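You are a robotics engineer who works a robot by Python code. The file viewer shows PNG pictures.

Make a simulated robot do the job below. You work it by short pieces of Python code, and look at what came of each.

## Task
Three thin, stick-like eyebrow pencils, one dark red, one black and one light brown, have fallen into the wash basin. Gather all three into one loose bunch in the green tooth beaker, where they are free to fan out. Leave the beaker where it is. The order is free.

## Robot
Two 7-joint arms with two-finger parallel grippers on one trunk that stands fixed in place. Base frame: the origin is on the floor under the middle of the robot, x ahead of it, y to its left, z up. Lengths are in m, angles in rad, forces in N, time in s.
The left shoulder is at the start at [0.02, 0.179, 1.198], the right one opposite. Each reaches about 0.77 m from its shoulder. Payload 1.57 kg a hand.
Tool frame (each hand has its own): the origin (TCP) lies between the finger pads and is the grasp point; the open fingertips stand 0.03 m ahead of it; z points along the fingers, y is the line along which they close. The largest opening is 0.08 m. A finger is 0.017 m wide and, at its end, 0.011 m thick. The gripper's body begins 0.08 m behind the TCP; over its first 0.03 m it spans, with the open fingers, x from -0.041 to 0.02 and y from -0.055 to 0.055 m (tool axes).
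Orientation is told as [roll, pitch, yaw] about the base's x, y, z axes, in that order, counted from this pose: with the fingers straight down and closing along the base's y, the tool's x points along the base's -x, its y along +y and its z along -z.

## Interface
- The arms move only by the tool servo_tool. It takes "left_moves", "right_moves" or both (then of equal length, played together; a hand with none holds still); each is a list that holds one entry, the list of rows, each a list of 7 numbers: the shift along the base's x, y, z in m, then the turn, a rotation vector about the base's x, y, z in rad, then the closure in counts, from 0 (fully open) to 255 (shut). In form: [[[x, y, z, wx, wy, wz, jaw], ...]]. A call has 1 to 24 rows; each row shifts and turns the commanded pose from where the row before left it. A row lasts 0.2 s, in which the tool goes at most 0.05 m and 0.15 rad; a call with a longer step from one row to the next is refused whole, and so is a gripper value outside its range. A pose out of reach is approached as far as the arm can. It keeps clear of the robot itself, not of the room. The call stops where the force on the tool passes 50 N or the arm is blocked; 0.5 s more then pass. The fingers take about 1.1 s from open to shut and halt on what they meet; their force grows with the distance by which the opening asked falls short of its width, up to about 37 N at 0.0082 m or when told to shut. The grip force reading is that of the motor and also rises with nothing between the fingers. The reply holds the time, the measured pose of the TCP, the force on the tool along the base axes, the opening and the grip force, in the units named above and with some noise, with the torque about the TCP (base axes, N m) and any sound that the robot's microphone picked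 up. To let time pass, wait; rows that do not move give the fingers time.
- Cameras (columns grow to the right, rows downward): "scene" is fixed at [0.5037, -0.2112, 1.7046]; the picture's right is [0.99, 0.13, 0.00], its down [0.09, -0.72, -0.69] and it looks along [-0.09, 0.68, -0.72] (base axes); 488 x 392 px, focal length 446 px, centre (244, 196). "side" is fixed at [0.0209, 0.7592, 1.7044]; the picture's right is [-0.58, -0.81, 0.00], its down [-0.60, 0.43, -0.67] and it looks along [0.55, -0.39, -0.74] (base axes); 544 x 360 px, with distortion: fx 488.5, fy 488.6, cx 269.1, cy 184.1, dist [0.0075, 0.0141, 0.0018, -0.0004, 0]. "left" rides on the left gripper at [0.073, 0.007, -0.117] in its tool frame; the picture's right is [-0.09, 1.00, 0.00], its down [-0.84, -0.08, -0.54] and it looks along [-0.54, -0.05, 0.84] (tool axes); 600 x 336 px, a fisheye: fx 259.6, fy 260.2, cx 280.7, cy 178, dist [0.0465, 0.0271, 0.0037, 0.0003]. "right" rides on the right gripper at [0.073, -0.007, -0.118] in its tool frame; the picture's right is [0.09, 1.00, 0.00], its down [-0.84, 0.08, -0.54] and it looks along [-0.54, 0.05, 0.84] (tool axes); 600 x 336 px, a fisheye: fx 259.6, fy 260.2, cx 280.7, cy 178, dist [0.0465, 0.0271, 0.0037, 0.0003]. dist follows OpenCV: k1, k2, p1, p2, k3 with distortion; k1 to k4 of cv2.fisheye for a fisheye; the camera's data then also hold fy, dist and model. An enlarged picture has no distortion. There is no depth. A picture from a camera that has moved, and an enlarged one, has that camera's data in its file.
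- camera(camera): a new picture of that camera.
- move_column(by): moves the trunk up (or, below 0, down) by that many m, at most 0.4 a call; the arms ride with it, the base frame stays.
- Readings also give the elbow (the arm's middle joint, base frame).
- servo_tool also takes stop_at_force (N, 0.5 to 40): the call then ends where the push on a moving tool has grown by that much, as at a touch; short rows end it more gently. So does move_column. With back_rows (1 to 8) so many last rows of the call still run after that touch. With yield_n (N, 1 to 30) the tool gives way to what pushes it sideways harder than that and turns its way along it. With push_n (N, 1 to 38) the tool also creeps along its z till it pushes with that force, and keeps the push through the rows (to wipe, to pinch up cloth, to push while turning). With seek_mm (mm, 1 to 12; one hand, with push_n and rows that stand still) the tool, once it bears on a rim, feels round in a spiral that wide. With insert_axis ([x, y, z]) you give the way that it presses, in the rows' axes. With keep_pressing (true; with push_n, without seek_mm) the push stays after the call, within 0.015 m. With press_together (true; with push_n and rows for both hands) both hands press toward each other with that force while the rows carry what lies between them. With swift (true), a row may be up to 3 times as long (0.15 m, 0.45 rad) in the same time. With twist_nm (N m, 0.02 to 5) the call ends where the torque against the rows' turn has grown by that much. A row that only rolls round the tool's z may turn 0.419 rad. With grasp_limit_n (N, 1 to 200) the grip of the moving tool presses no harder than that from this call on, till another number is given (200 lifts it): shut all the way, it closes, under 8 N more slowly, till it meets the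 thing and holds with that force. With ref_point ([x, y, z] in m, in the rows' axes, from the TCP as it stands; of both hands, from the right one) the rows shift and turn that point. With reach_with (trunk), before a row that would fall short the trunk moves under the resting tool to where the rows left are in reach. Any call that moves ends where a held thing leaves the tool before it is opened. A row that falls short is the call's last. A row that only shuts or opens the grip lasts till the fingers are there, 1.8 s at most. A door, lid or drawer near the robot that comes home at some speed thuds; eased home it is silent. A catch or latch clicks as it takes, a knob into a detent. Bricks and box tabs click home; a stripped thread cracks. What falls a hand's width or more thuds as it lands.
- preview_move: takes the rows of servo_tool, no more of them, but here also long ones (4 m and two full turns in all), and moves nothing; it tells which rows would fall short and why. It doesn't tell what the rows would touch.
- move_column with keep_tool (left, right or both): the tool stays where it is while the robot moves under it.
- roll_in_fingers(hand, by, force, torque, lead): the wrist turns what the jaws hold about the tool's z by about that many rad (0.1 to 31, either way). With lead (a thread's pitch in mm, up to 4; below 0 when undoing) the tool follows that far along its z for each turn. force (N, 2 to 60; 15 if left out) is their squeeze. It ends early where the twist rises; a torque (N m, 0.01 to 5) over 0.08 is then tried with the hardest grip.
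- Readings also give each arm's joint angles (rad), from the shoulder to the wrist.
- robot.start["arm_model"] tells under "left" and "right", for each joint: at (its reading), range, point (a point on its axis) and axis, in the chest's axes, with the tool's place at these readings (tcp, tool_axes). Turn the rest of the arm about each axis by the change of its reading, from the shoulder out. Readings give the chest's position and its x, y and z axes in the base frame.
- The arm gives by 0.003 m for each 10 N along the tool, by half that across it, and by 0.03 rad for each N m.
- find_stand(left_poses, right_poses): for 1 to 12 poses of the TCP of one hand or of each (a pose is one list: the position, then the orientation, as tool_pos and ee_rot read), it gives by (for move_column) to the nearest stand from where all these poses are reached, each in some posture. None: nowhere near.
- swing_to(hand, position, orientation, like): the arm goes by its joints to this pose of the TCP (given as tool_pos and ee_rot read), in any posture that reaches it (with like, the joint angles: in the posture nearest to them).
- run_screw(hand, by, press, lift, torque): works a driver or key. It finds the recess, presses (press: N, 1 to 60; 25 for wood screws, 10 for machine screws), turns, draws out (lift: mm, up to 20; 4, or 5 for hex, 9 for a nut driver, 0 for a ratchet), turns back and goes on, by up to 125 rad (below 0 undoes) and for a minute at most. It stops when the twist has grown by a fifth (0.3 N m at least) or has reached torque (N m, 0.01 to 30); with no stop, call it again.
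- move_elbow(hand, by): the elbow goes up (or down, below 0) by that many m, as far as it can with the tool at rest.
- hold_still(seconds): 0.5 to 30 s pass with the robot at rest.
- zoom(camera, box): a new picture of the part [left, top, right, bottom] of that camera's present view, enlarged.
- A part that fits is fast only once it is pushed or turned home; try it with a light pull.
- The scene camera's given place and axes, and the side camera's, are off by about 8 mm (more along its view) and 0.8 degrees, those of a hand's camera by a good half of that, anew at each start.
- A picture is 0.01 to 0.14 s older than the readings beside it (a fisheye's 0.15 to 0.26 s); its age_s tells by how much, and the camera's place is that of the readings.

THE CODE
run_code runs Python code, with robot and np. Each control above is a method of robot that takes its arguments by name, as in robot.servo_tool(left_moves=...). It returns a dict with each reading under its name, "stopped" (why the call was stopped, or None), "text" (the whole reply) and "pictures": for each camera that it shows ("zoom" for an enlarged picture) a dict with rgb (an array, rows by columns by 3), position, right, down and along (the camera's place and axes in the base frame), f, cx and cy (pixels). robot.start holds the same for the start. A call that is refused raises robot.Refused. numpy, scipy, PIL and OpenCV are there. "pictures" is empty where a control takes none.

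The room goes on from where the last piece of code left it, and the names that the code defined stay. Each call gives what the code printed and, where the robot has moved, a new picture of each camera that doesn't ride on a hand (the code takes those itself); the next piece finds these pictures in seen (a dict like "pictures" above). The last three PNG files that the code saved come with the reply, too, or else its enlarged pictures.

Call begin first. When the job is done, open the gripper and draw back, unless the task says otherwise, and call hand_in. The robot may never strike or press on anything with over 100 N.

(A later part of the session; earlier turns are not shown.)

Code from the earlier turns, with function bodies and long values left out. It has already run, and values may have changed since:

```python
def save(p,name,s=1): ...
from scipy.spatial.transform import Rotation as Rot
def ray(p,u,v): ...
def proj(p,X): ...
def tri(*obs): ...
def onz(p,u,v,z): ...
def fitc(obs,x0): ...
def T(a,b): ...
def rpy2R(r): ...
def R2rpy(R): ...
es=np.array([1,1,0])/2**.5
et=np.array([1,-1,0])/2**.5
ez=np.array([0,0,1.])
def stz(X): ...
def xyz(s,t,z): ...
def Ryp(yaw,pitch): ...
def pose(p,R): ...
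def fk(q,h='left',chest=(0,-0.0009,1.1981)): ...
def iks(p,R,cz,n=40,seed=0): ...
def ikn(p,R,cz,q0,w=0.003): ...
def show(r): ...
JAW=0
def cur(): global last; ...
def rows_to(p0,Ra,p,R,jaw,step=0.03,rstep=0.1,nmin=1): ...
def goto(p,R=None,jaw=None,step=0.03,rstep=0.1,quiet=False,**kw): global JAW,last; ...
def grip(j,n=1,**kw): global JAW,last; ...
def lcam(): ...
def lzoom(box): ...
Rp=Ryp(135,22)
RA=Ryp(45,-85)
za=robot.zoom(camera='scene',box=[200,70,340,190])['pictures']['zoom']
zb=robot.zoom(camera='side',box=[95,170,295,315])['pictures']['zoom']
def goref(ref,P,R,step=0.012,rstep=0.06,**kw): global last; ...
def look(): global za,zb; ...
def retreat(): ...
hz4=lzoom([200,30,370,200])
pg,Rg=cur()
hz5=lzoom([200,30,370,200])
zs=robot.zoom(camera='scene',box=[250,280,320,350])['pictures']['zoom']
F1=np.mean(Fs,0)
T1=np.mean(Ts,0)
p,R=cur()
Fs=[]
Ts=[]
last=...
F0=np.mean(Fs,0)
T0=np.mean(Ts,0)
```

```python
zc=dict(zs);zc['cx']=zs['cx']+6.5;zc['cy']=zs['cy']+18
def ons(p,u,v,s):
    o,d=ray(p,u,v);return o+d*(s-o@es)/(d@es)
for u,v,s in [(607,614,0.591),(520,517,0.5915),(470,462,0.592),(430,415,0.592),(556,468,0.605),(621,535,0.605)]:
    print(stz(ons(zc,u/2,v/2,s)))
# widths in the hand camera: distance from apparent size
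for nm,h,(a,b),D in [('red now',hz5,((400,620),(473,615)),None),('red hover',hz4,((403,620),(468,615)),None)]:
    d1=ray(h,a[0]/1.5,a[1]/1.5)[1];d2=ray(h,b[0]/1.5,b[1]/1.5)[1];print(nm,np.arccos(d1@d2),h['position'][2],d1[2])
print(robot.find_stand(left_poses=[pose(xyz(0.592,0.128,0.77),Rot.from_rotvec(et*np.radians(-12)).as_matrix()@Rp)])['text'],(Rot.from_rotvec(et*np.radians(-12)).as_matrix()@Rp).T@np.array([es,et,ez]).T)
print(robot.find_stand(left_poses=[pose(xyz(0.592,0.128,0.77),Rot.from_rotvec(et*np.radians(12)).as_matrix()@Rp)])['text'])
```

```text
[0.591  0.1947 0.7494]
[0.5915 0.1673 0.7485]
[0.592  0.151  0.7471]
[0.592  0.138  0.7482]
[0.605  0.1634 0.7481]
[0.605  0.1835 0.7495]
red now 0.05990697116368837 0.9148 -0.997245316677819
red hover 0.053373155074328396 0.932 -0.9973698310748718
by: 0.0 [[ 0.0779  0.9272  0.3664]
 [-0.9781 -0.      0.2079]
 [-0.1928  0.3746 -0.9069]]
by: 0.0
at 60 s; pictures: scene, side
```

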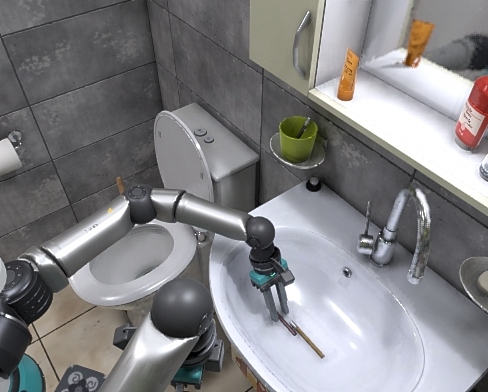

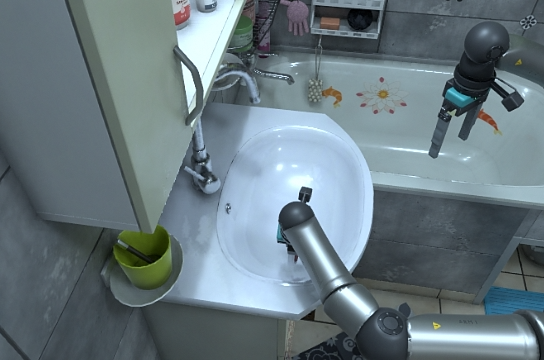

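```python
Rr=Rot.from_rotvec(et*np.radians(-12)).as_matrix()@Ryp(135,20)
tipref=np.array([0,0,0.027])
p,R=cur();print(stz(p+R@tipref))
goref(tipref,xyz(0.5925,0.140,0.766),Rp,step=0.004)
JAW=203
goref(tipref,xyz(0.594,0.140,0.762),Rr,step=0.004,rstep=0.04)
last=robot.hold_still(seconds=0.6);show(last)
hz5=lzoom([200,30,370,200]);save(hz5,'z1.png',1.5)
zs=robot.zoom(camera='scene',box=[250,280,320,350])['pictures']['zoom'];save(zs,'l.png',2)
```

```text
[0.5922 0.1378 0.7573]
stopped None clock 61.2
 stz [0.5927 0.1311 0.7914] rpy [  0.   22.1 134.7] F [-0.2, -0.3, -1.0] w 0.0207 gf 0.1
 q [1.676, 1.054, -1.702, 1.299, 1.843, -1.222, 2.55] elbow [0.1868, 0.4195, 0.9925] chest [0.0001, -0.0002, 0.9775]
 ref [0.5926 0.1413 0.7664]
stopped None clock 62.9
 stz [0.5983 0.1309 0.7873] rpy [ 12.7  19.7 139.2] F [-0.3, -0.2, -0.1] w 0.0169 gf 0.1
 q [1.621, 0.895, -1.663, 0.923, 2.018, -1.435, 2.386] elbow [0.2272, 0.3906, 0.9874] chest [-0.0, -0.0001, 0.9775]
 ref [0.593  0.1402 0.7625]
stopped None clock 63.5
 stz [0.5984 0.131  0.787 ] rpy [ 12.4  19.5 139.2] F [-0.1, 1.4, 0.7] w 0.0169 gf 0.0
 q [1.621, 0.895, -1.665, 0.922, 2.016, -1.433, 2.386] elbow [0.2272, 0.3906, 0.9874] chest [0.0001, -0.0001, 0.9775]
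at 63 s; pictures: scene, side, z1.png, l.png
```

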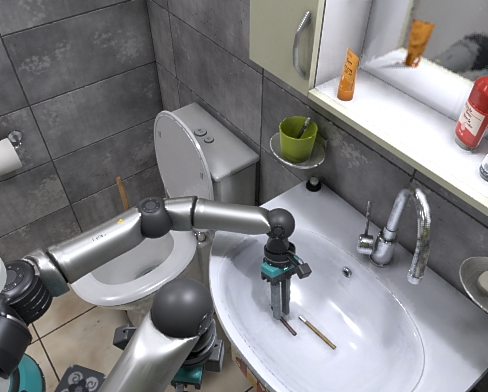

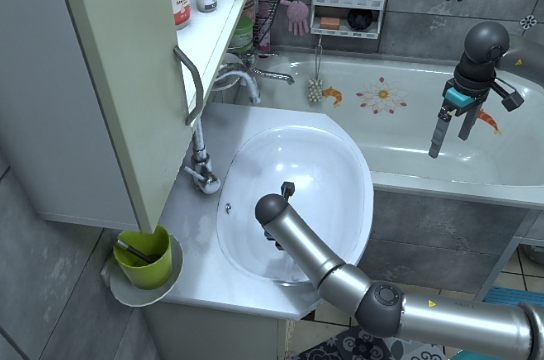

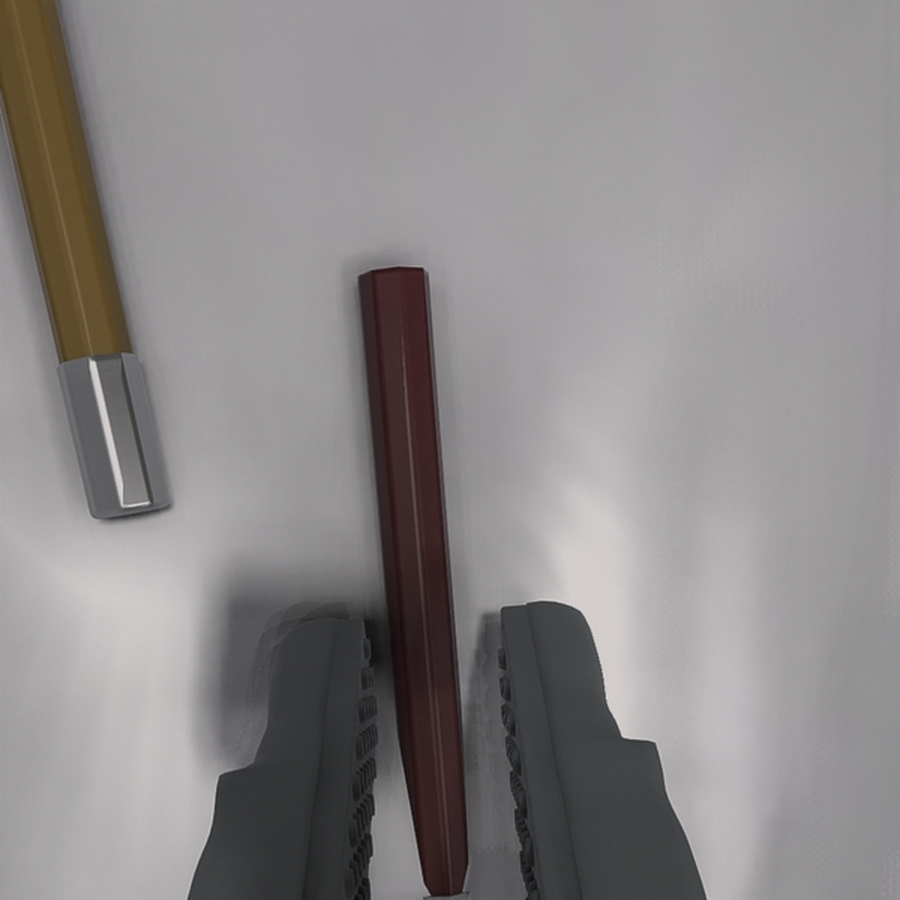

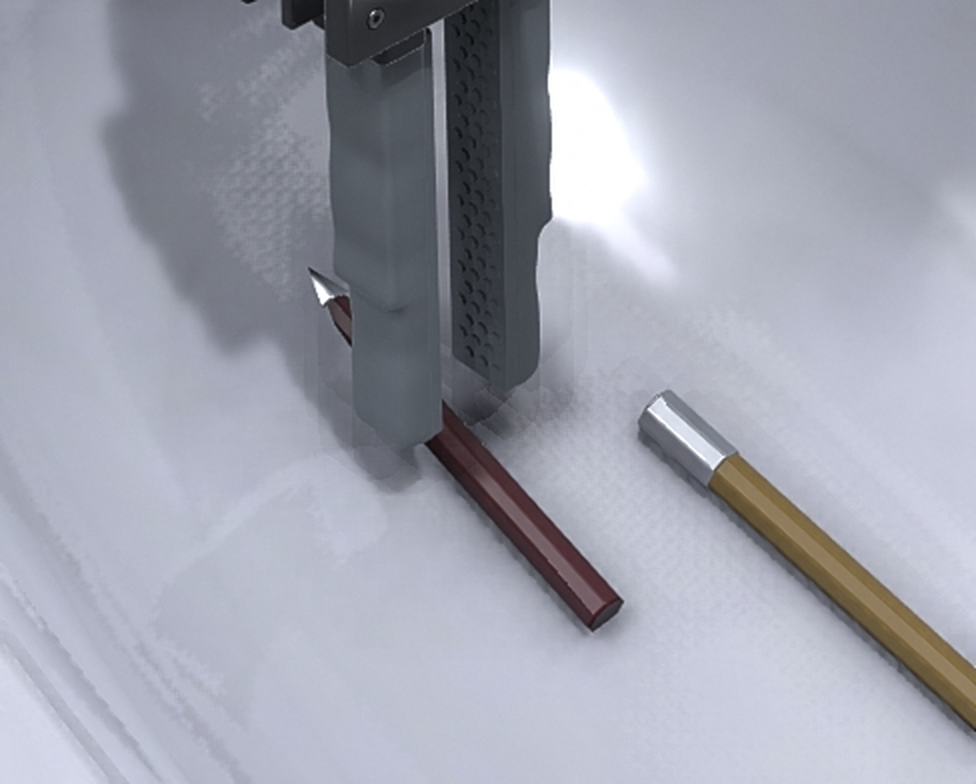

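```python
last=robot.servo_tool(left_moves=[[[0,0,-0.001,0,0,0,JAW]]*20],stop_at_force=3);show(last)
last=robot.hold_still(seconds=0.6);show(last)
p,R=cur();print('tip',stz(p+R@tipref),'low corners',[stz(p+R@np.array([-0.0085,y,0.03])) for y in (-0.0085,0.0085,0.019)])
hz5=lzoom([200,30,370,200]);save(hz5,'z1.png',1.5)
zs=robot.zoom(camera='scene',box=[250,280,320,350])['pictures']['zoom'];save(zs,'l.png',2)
```

```text
stopped stopped in row 16 (left hand): the force on the tool changed by as much as was asked; the commanded pose now lies on the row's line, as far along as the tool got clock 67.3
 stz [0.5979 0.1304 0.7746] rpy [ 12.4  19.5 139.2] F [-0.4, -0.6, 0.1] w 0.0168 gf 0.0
 q [1.592, 0.895, -1.66, 0.923, 2.014, -1.41, 2.375] elbow [0.2252, 0.3868, 0.9785] chest [0.0001, -0.0001, 0.9774]
stopped None clock 67.9
 stz [0.5979 0.1304 0.7746] rpy [ 12.4  19.5 139.2] F [0.2, 0.5, 0.6] w 0.0168 gf 0.1
 q [1.593, 0.895, -1.66, 0.922, 2.012, -1.41, 2.377] elbow [0.2252, 0.3868, 0.9785] chest [0.0001, -0.0001, 0.9775]
tip [0.5928 0.1396 0.7497] low corners [array([0.6   , 0.1326, 0.7424]), array([0.5833, 0.1327, 0.7459]), array([0.573 , 0.1327, 0.748 ])]
at 68 s; pictures: scene, side, z1.png, l.png
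```

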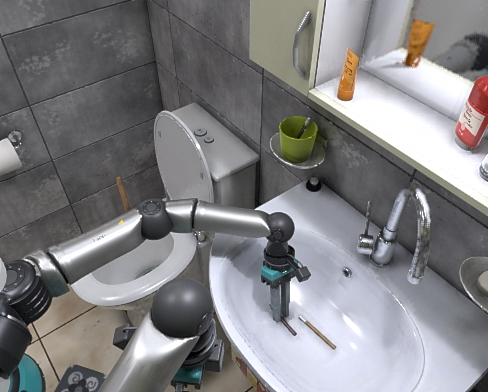

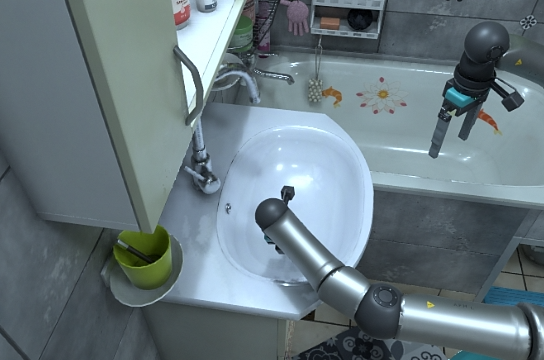

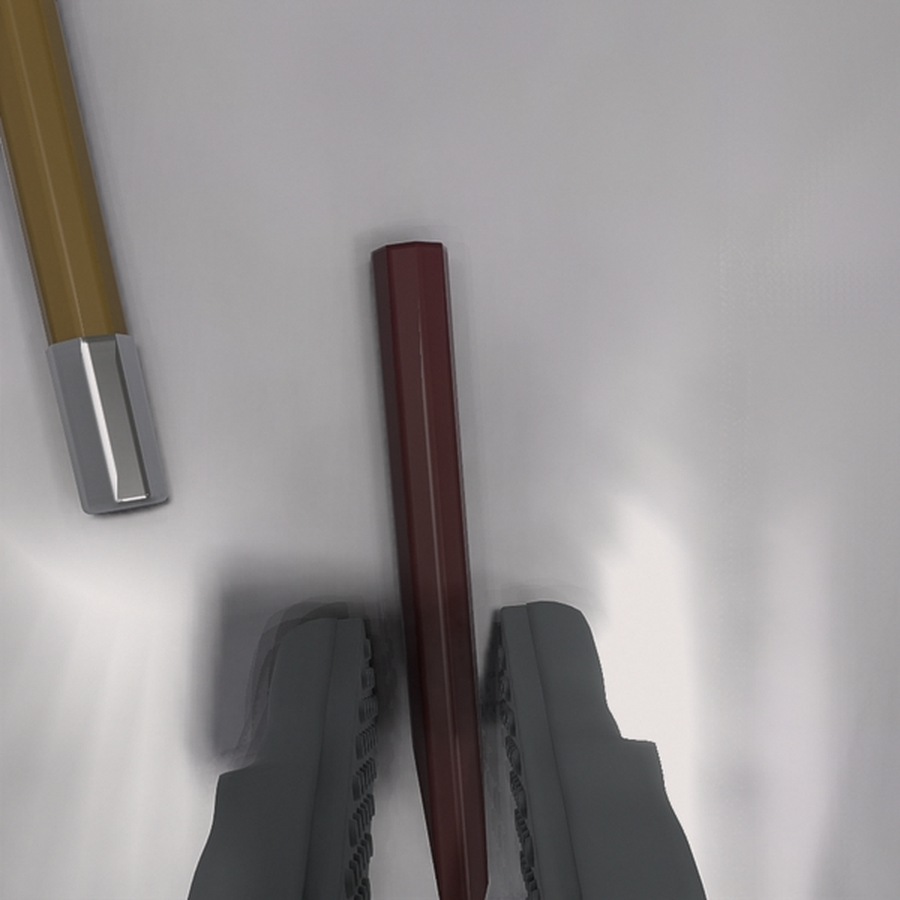

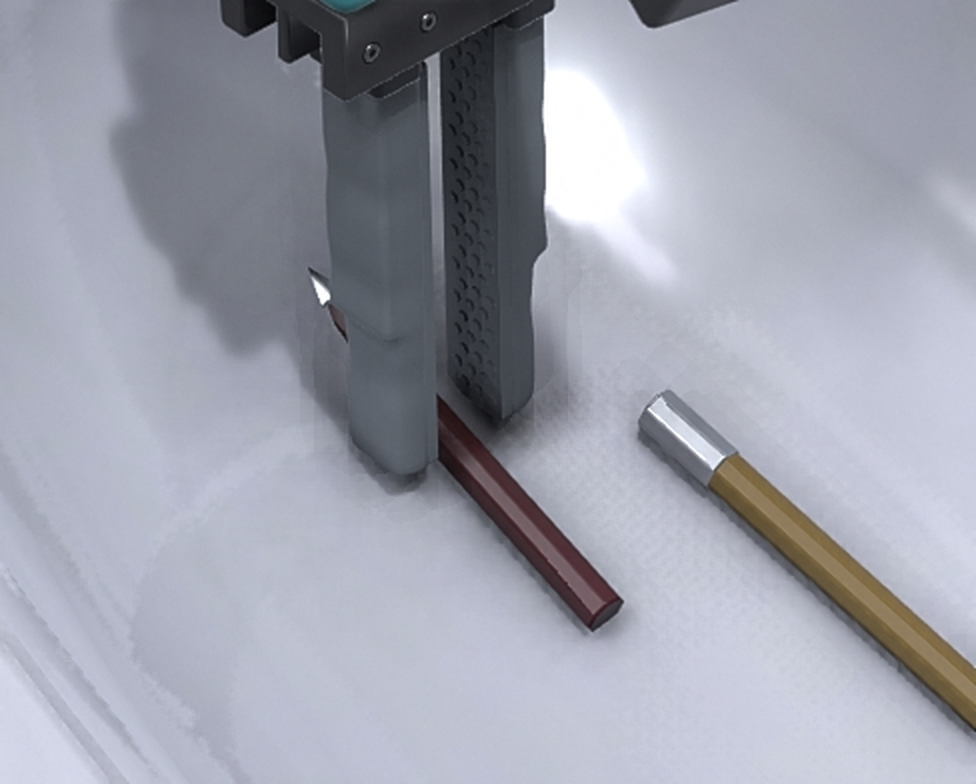

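```python
pg,Rg=cur()
grip(255,grasp_limit_n=15)
last=robot.hold_still(seconds=0.5);show(last)
p,R=cur();goto(p+[0,0,0.03],Rr,step=0.006)
last=robot.hold_still(seconds=0.6);show(last)
hz6=lzoom([200,30,370,200]);save(hz6,'z2.png',1.5)
zs=robot.zoom(camera='scene',box=[250,280,320,350])['pictures']['zoom'];save(zs,'l.png',2)
butt=Rg.T@(xyz(0.5915,0.1945,0.746)-pg);print(butt)
```

```text
stopped None clock 68.6
 stz [0.5979 0.1305 0.7746] rpy [ 12.4  19.5 139.2] F [0.3, -0.6, 0.4] w 0.0086 gf 20.1
 q [1.593, 0.895, -1.66, 0.923, 2.012, -1.41, 2.377] elbow [0.2252, 0.3868, 0.9785] chest [0.0001, -0.0001, 0.9775]
stopped None clock 69.1
 stz [0.5979 0.1305 0.7746] rpy [ 12.4  19.5 139.2] F [0.2, -0.1, -0.2] w 0.0088 gf 20.4
 q [1.593, 0.895, -1.66, 0.923, 2.012, -1.41, 2.377] elbow [0.2252, 0.3868, 0.9785] chest [0.0001, -0.0001, 0.9775]
stopped None clock 70.7
 stz [0.5988 0.1305 0.8036] rpy [ 12.4  19.5 139.2] F [-0.6, 0.6, 0.5] w 0.0088 gf 20.0
 q [1.648, 0.894, -1.642, 0.92, 2.0, -1.475, 2.402] elbow [0.2246, 0.3886, 0.9915] chest [0.0001, -0.0001, 0.9775]
stopped None clock 71.3
 stz [0.5988 0.1307 0.8035] rpy [ 12.4  19.5 139.2] F [-0.6, 0.3, 0.6] w 0.0088 gf 21.0
 q [1.648, 0.894, -1.642, 0.92, 2.0, -1.475, 2.402] elbow [0.2246, 0.3886, 0.9915] chest [0.0001, -0.0001, 0.9775]
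[0.0502 0.0006 0.0494]
at 71 s; pictures: scene, side, z2.png, l.png
```

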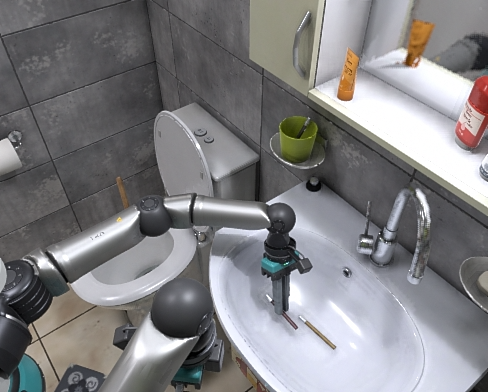

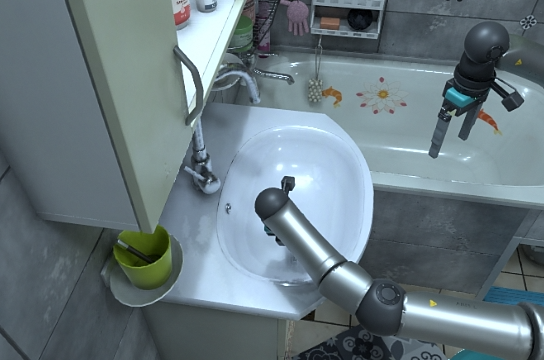

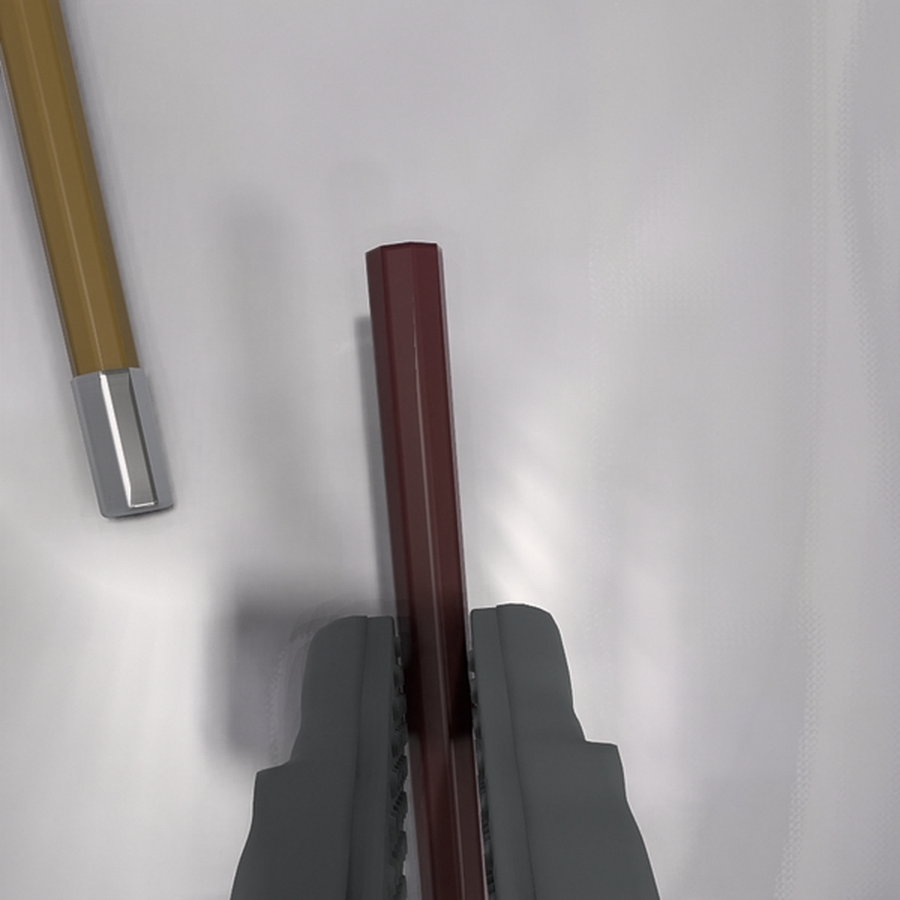

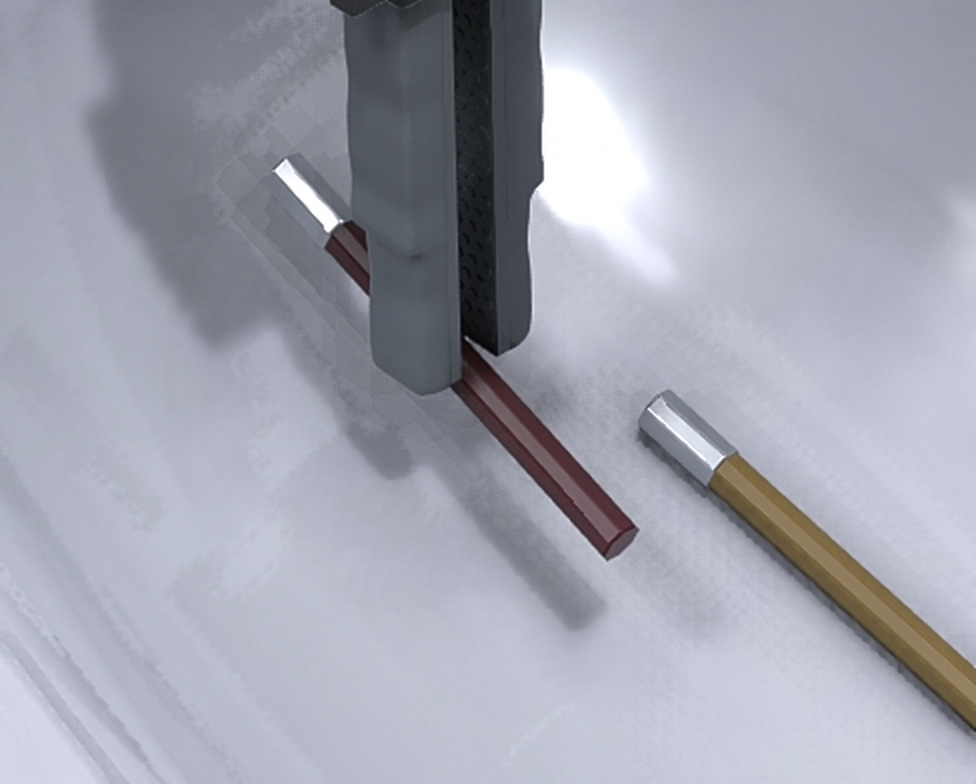

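```python
print('black tip',stz(tri((za,621/2,346/2),(zb,243/2,287/2))[0]),'ferrule',stz(tri((za,597/2,397/2),(zb,308/2,326/2))[0]))
goto(xyz(0.60,0.12,0.86),Rp,step=0.015,rstep=0.05,quiet=True)
goto(xyz(0.61,0.10,0.97),Rp,step=0.02)
goto(xyz(0.69,-0.10,1.13),RA,step=0.025,rstep=0.1)
last=robot.hold_still(seconds=0.6);show(last)
za=robot.zoom(camera='scene',box=[200,70,340,190])['pictures']['zoom'];save(za,'z1.png',2)
zb=robot.zoom(camera='side',box=[95,170,295,315])['pictures']['zoom'];save(zb,'z2.png',2)
```

```text
black tip [ 0.872  -0.1007  1.0497] ferrule [ 0.8597 -0.0988  1.0338]
stopped None clock 74.4
 stz [0.6122 0.1004 0.9699] rpy [  0.3  21.8 135. ] F [0.1, 0.2, 0.1] w 0.0088 gf 20.2
 q [1.984, 0.929, -1.581, 0.953, 1.85, -1.693, 2.452] elbow [0.1996, 0.3954, 1.0556] chest [0.0001, 0.0008, 0.9803]
stopped None clock 79.5
 stz [ 0.6884 -0.102   1.1292] rpy [ -1.  -85.   45.9] F [0.0, 0.6, 0.2] w 0.0088 gf 20.4
 q [2.485, 1.541, -1.881, 1.862, 0.525, -1.283, 0.944] elbow [0.0477, 0.468, 1.0006] chest [0.0008, -0.0002, 0.9776]
stopped None clock 80.1
 stz [ 0.6885 -0.1019  1.1291] rpy [ -1.8 -84.7  46.8] F [0.7, -0.3, -0.3] w 0.0088 gf 20.7
 q [2.485, 1.541, -1.883, 1.862, 0.524, -1.285, 0.946] elbow [0.0489, 0.4676, 1.0] chest [0.0008, -0.0002, 0.9776]
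at 80 s; pictures: scene, side, z1.png, z2.png
```

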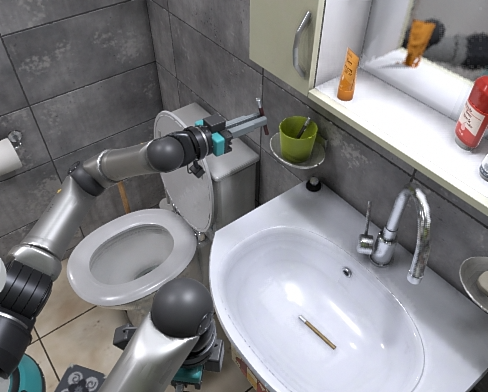

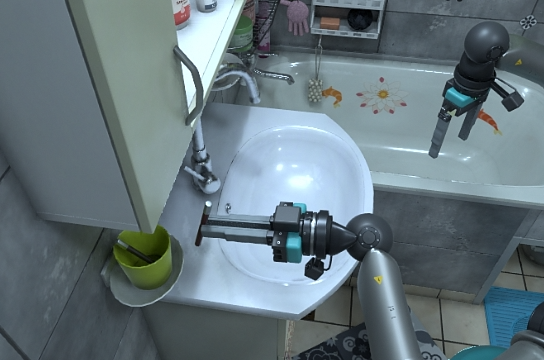

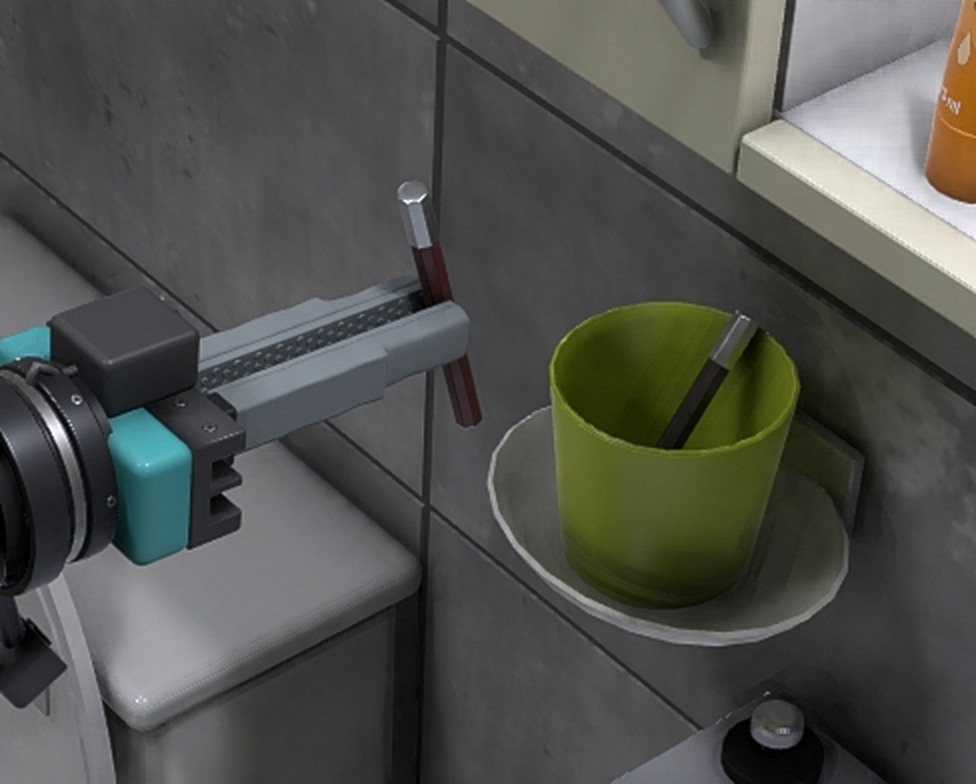

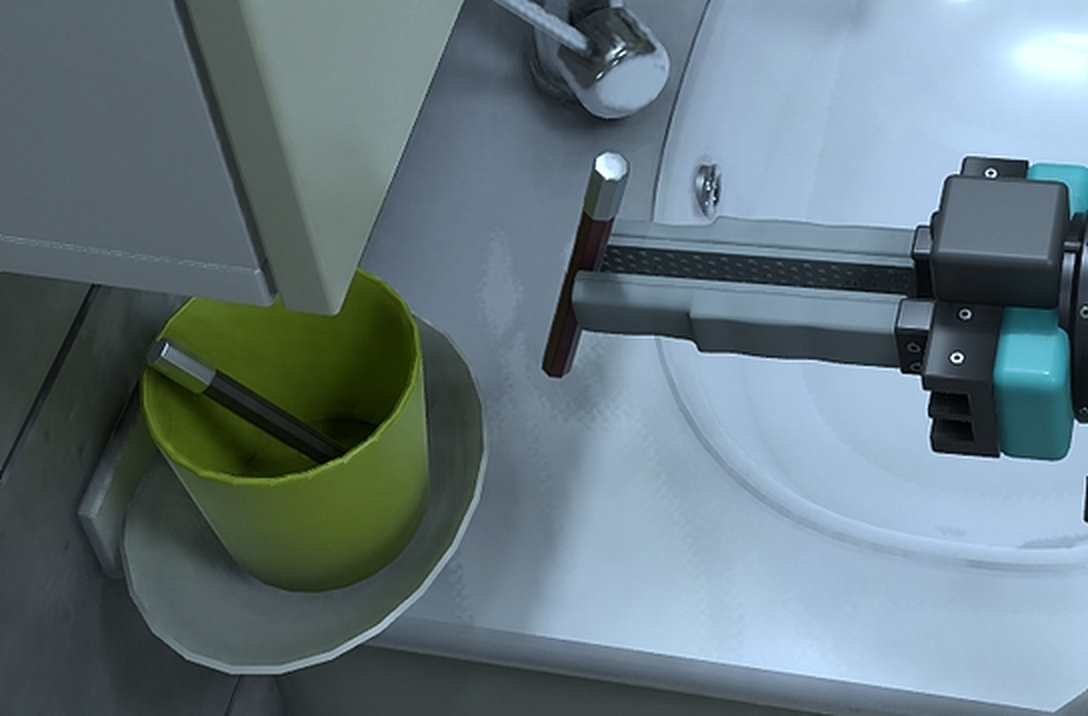

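```python
OFF=xyz(-0.001,-0.005,0.008)
p,R=cur()
B=tri((za,469/2,420/2),(zb,556/2,368/2))[0]+OFF;Tp=tri((za,412/2,192/2),(zb,610/2,166/2))[0]+OFF
butt=R.T@(B-p);tipr=R.T@(Tp-p);print(butt,tipr,np.linalg.norm(B-Tp))
goref(butt,xyz(0.745,-0.088,1.070),RA)
goref(butt,xyz(0.822,-0.088,1.068),RA)
goref(butt,xyz(0.820,-0.087,1.03),Ryp(45,-75),step=0.008,stop_at_force=4)
look()
```

```text
[0.0484 0.0006 0.0511] [-0.0541  0.0004  0.0135] 0.10913051623576289
stopped None clock 80.9
 stz [ 0.6979 -0.0871  1.1238] rpy [  3.3 -85.1  41.8] F [0.4, -0.4, 0.4] w 0.0088 gf 20.8
 q [2.442, 1.501, -1.902, 1.834, 0.492, -1.262, 1.005] elbow [0.0604, 0.4714, 1.009] chest [0.0007, -0.0002, 0.9776]
 ref [ 0.7448 -0.088   1.0713]
stopped None clock 82.6
 stz [ 0.7748 -0.0867  1.1208] rpy [ -1.9 -84.7  46.9] F [0.6, 0.6, -0.6] w 0.0088 gf 20.5
 q [2.402, 1.351, -2.019, 1.459, 0.527, -0.981, 1.037] elbow [0.0907, 0.457, 1.0361] chest [-0.0011, -0.0006, 0.9786]
 ref [ 0.8213 -0.0872  1.068 ]
stopped None clock 84.2
 stz [ 0.7838 -0.0869  1.091 ] rpy [ -0.3 -75.2  45.2] F [0.0, 0.2, 0.9] w 0.0088 gf 20.7
 q [2.37, 1.306, -2.007, 1.363, 0.719, -1.023, 0.925] elbow [0.1008, 0.4525, 1.0434] chest [-0.0012, -0.0006, 0.9786]
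 ref [ 0.8209 -0.0874  1.0312]
at 84 s; pictures: scene, side, z1.png, z2.png
```

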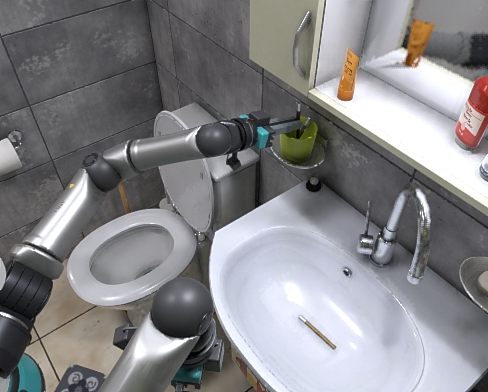

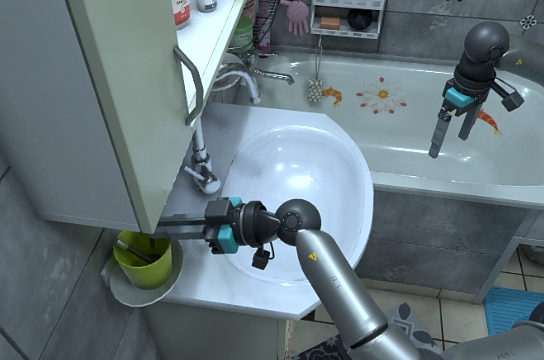

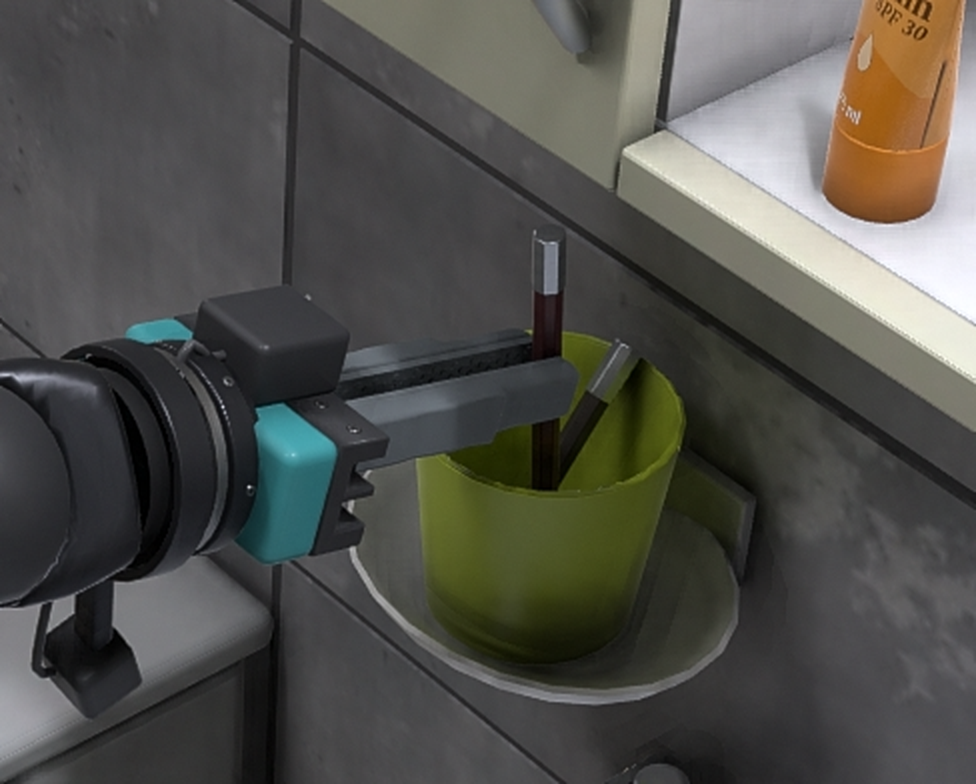

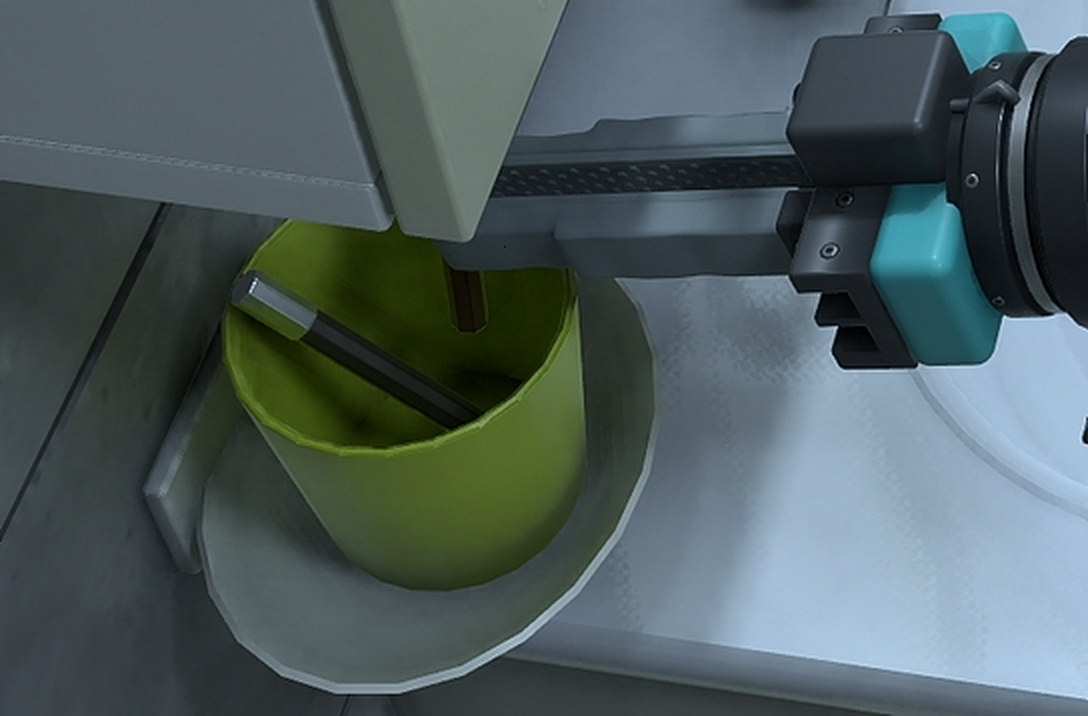

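```python
goref(butt,xyz(0.820,-0.087,0.998),Ryp(45,-55),step=0.005,rstep=0.04,stop_at_force=3)
last=robot.hold_still(seconds=0.5);show(last)
look()
```

```text
stopped None clock 86.5
 stz [ 0.8065 -0.0874  1.0658] rpy [  0.2 -55.   44.7] F [-0.6, 0.4, -0.5] w 0.0088 gf 20.6
 q [2.265, 1.047, -1.946, 0.833, 1.187, -1.124, 0.532] elbow [0.1583, 0.4211, 1.0735] chest [-0.0012, -0.0007, 0.9786]
 ref [ 0.8207 -0.0881  0.9969]
stopped None clock 87.0
 stz [ 0.8067 -0.0873  1.0655] rpy [  0.3 -55.1  44.6] F [0.3, -0.9, 0.5] w 0.0088 gf 20.4
 q [2.265, 1.049, -1.948, 0.834, 1.185, -1.122, 0.534] elbow [0.1564, 0.4176, 1.077] chest [-0.0011, -0.0007, 0.9786]
at 87 s; pictures: scene, side, z1.png, z2.png
```

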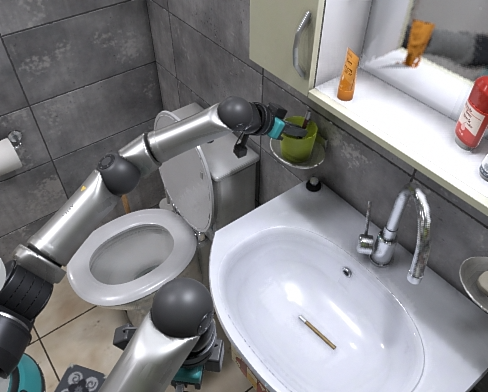

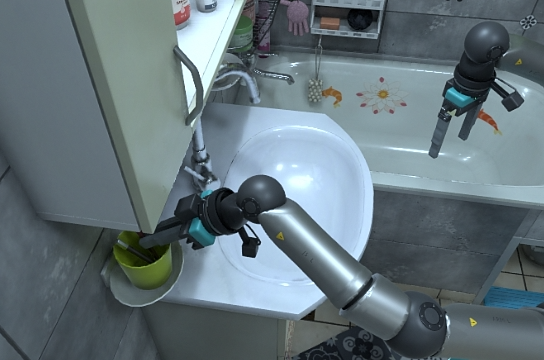

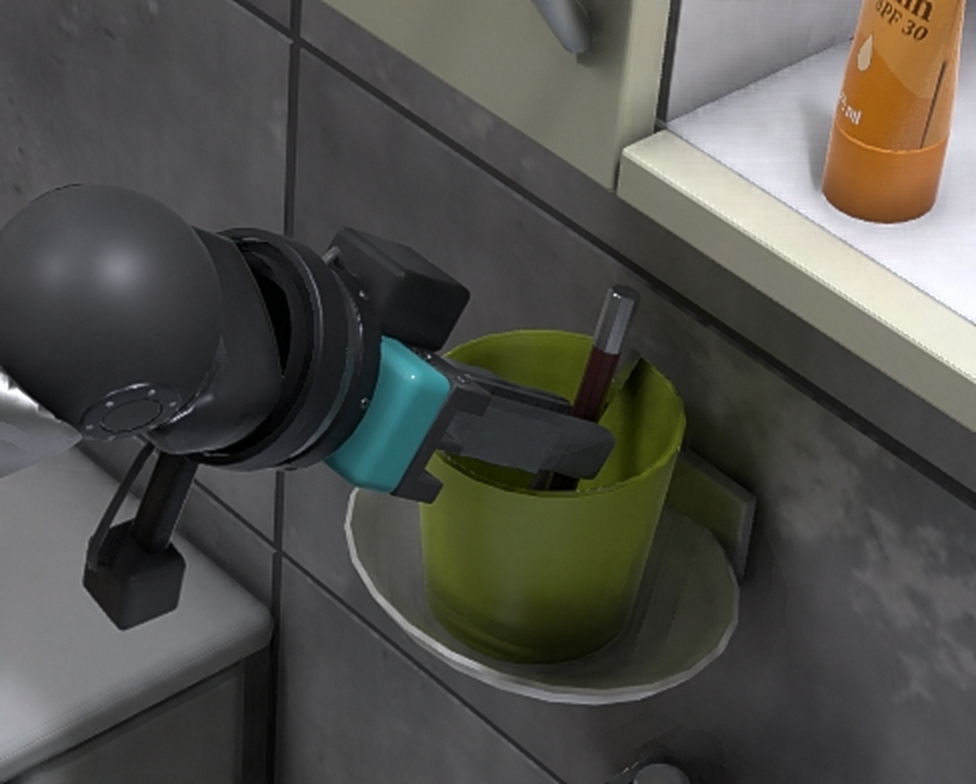

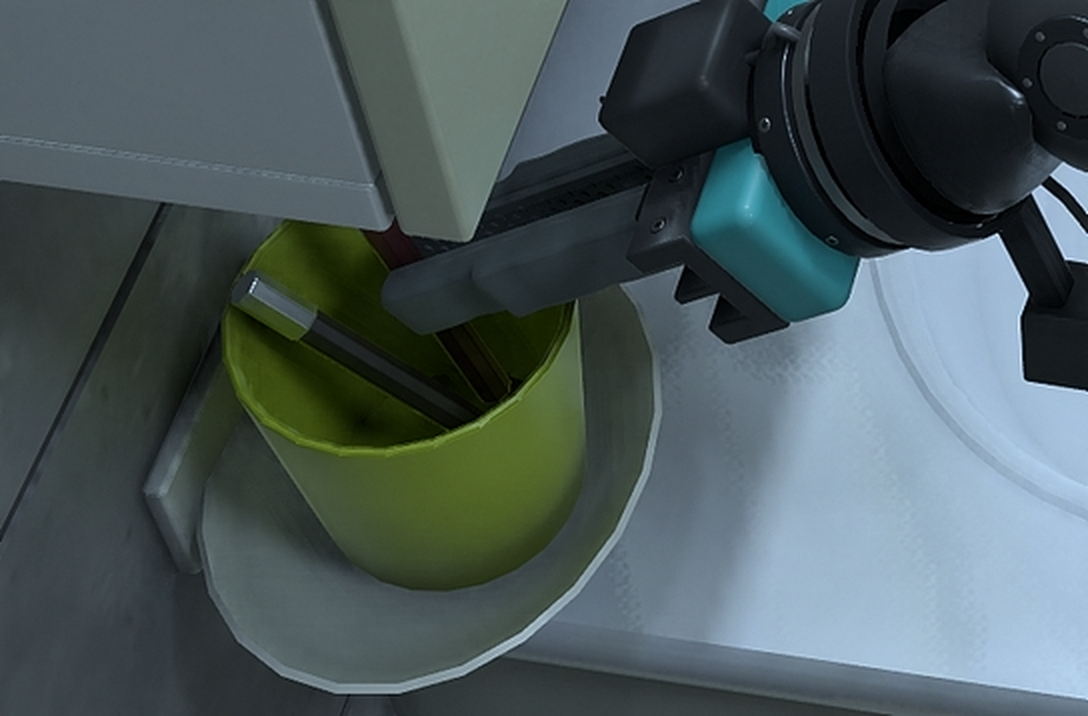

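```python
grip(206,n=4)
last=robot.hold_still(seconds=1.0);show(last)
goto(xyz(0.78,-0.088,1.088),Ryp(45,-57),step=0.008)
look()
```

```text
stopped None clock 88.7
 stz [ 0.8067 -0.0873  1.0656] rpy [  0.3 -55.1  44.6] F [0.8, 0.6, 1.0] w 0.0157 gf 0.0
 q [2.265, 1.049, -1.948, 0.834, 1.185, -1.122, 0.534] elbow [0.1564, 0.4176, 1.077] chest [-0.0011, -0.0007, 0.9786]
stopped None clock 89.7
 stz [ 0.8067 -0.0873  1.0656] rpy [  0.3 -55.1  44.6] F [-0.5, -0.3, 0.3] w 0.0157 gf 0.1
 q [2.265, 1.049, -1.948, 0.834, 1.185, -1.122, 0.534] elbow [0.1564, 0.4176, 1.077] chest [-0.0011, -0.0007, 0.9786]
stopped None clock 91.2
 stz [ 0.7794 -0.088   1.0883] rpy [ -0.1 -57.   44.9] F [0.1, -0.3, 0.1] w 0.0157 gf 0.1
 q [2.367, 1.117, -1.93, 1.023, 1.094, -1.227, 0.607] elbow [0.13, 0.4273, 1.0715] chest [-0.0004, 0.0011, 0.9739]
at 91 s; pictures: scene, side, z1.png, z2.png
```

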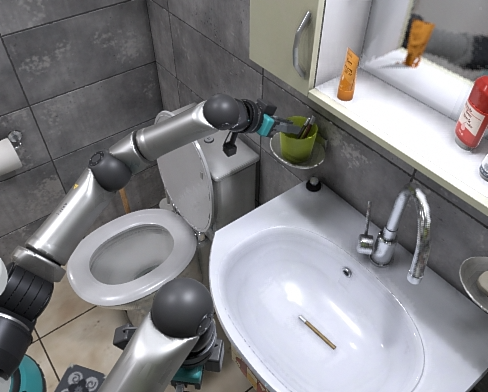

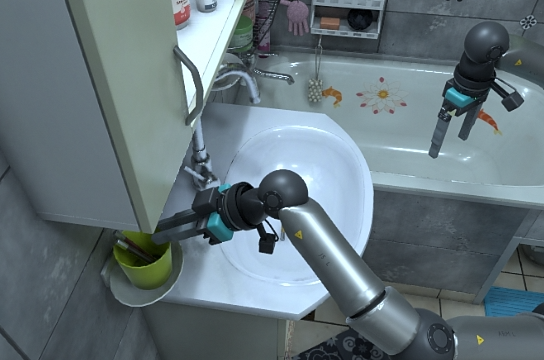

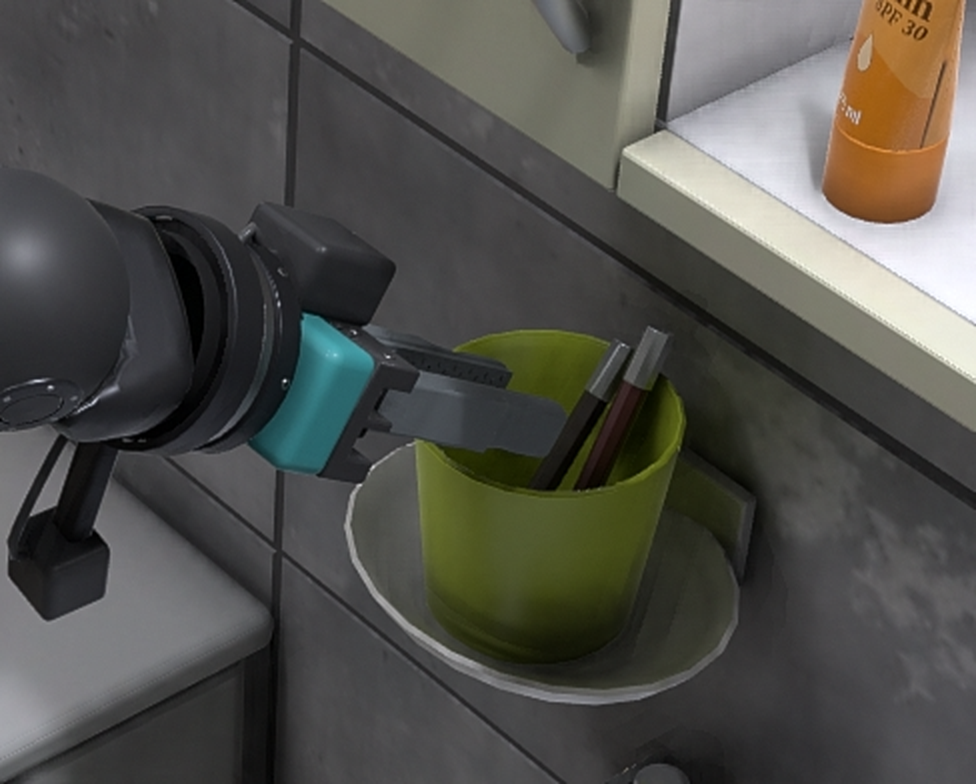

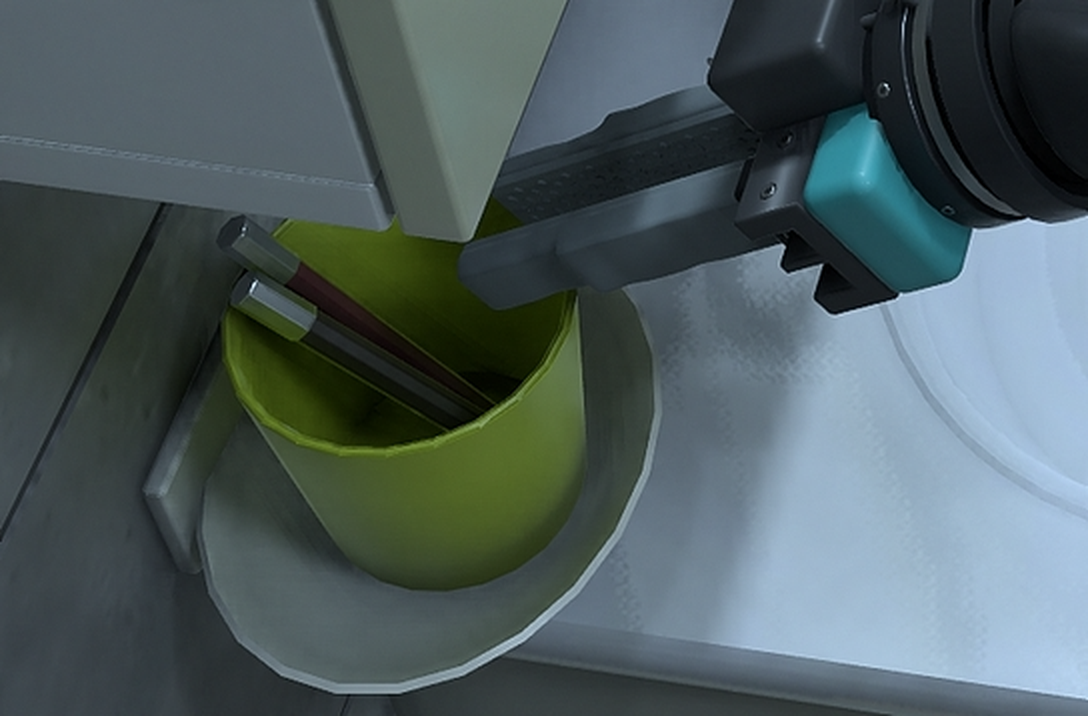

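```python
goto(xyz(0.68,-0.095,1.125),Ryp(45,-72),step=0.02)
c1=robot.zoom(camera='scene',box=[280,295,350,365])['pictures']['zoom'];save(c1,'z1.png',2)
goto(xyz(0.61,0.10,0.97),Rp,step=0.025,rstep=0.1)
goto(xyz(0.625,0.15,0.86),Ryp(137,27),step=0.025,jaw=190)
last=robot.hold_still(seconds=0.6);show(last)
hz4=lzoom([190,0,390,200]);save(hz4,'l.png',1.5)
```

```text
stopped None clock 92.8
 stz [ 0.6799 -0.0948  1.1257] rpy [ -0.7 -72.4  46. ] F [-0.5, 0.1, -0.5] w 0.0157 gf 0.1
 q [2.536, 1.424, -1.862, 1.756, 0.759, -1.463, 0.867] elbow [0.0689, 0.4629, 1.025] chest [-0.0004, 0.0011, 0.9739]
stopped None clock 97.7
 stz [0.6109 0.101  0.9688] rpy [  0.1  22.2 134.9] F [0.3, -0.8, -0.1] w 0.0157 gf 0.1
 q [2.011, 0.929, -1.614, 0.956, 1.874, -1.682, 2.452] elbow [0.198, 0.3976, 1.0549] chest [-0.0004, 0.0004, 0.9752]
stopped None clock 99.1
 stz [0.6249 0.1489 0.8605] rpy [  0.1  27.3 136.9] F [-0.2, 0.2, -0.1] w 0.0208 gf 0.1
 q [1.759, 0.949, -1.637, 1.049, 1.915, -1.325, 2.471] elbow [0.2097, 0.398, 1.0098] chest [-0.0007, -0.0003, 0.9762]
stopped None clock 99.7
 stz [0.625  0.1488 0.8608] rpy [  0.   27.3 136.9] F [-0.2, -0.5, 0.3] w 0.0208 gf 0.1
 q [1.761, 0.951, -1.637, 1.051, 1.913, -1.325, 2.473] elbow [0.2097, 0.398, 1.0098] chest [-0.0006, -0.0002, 0.9762]
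at 100 s; pictures: scene, side, z1.png, l.png
```

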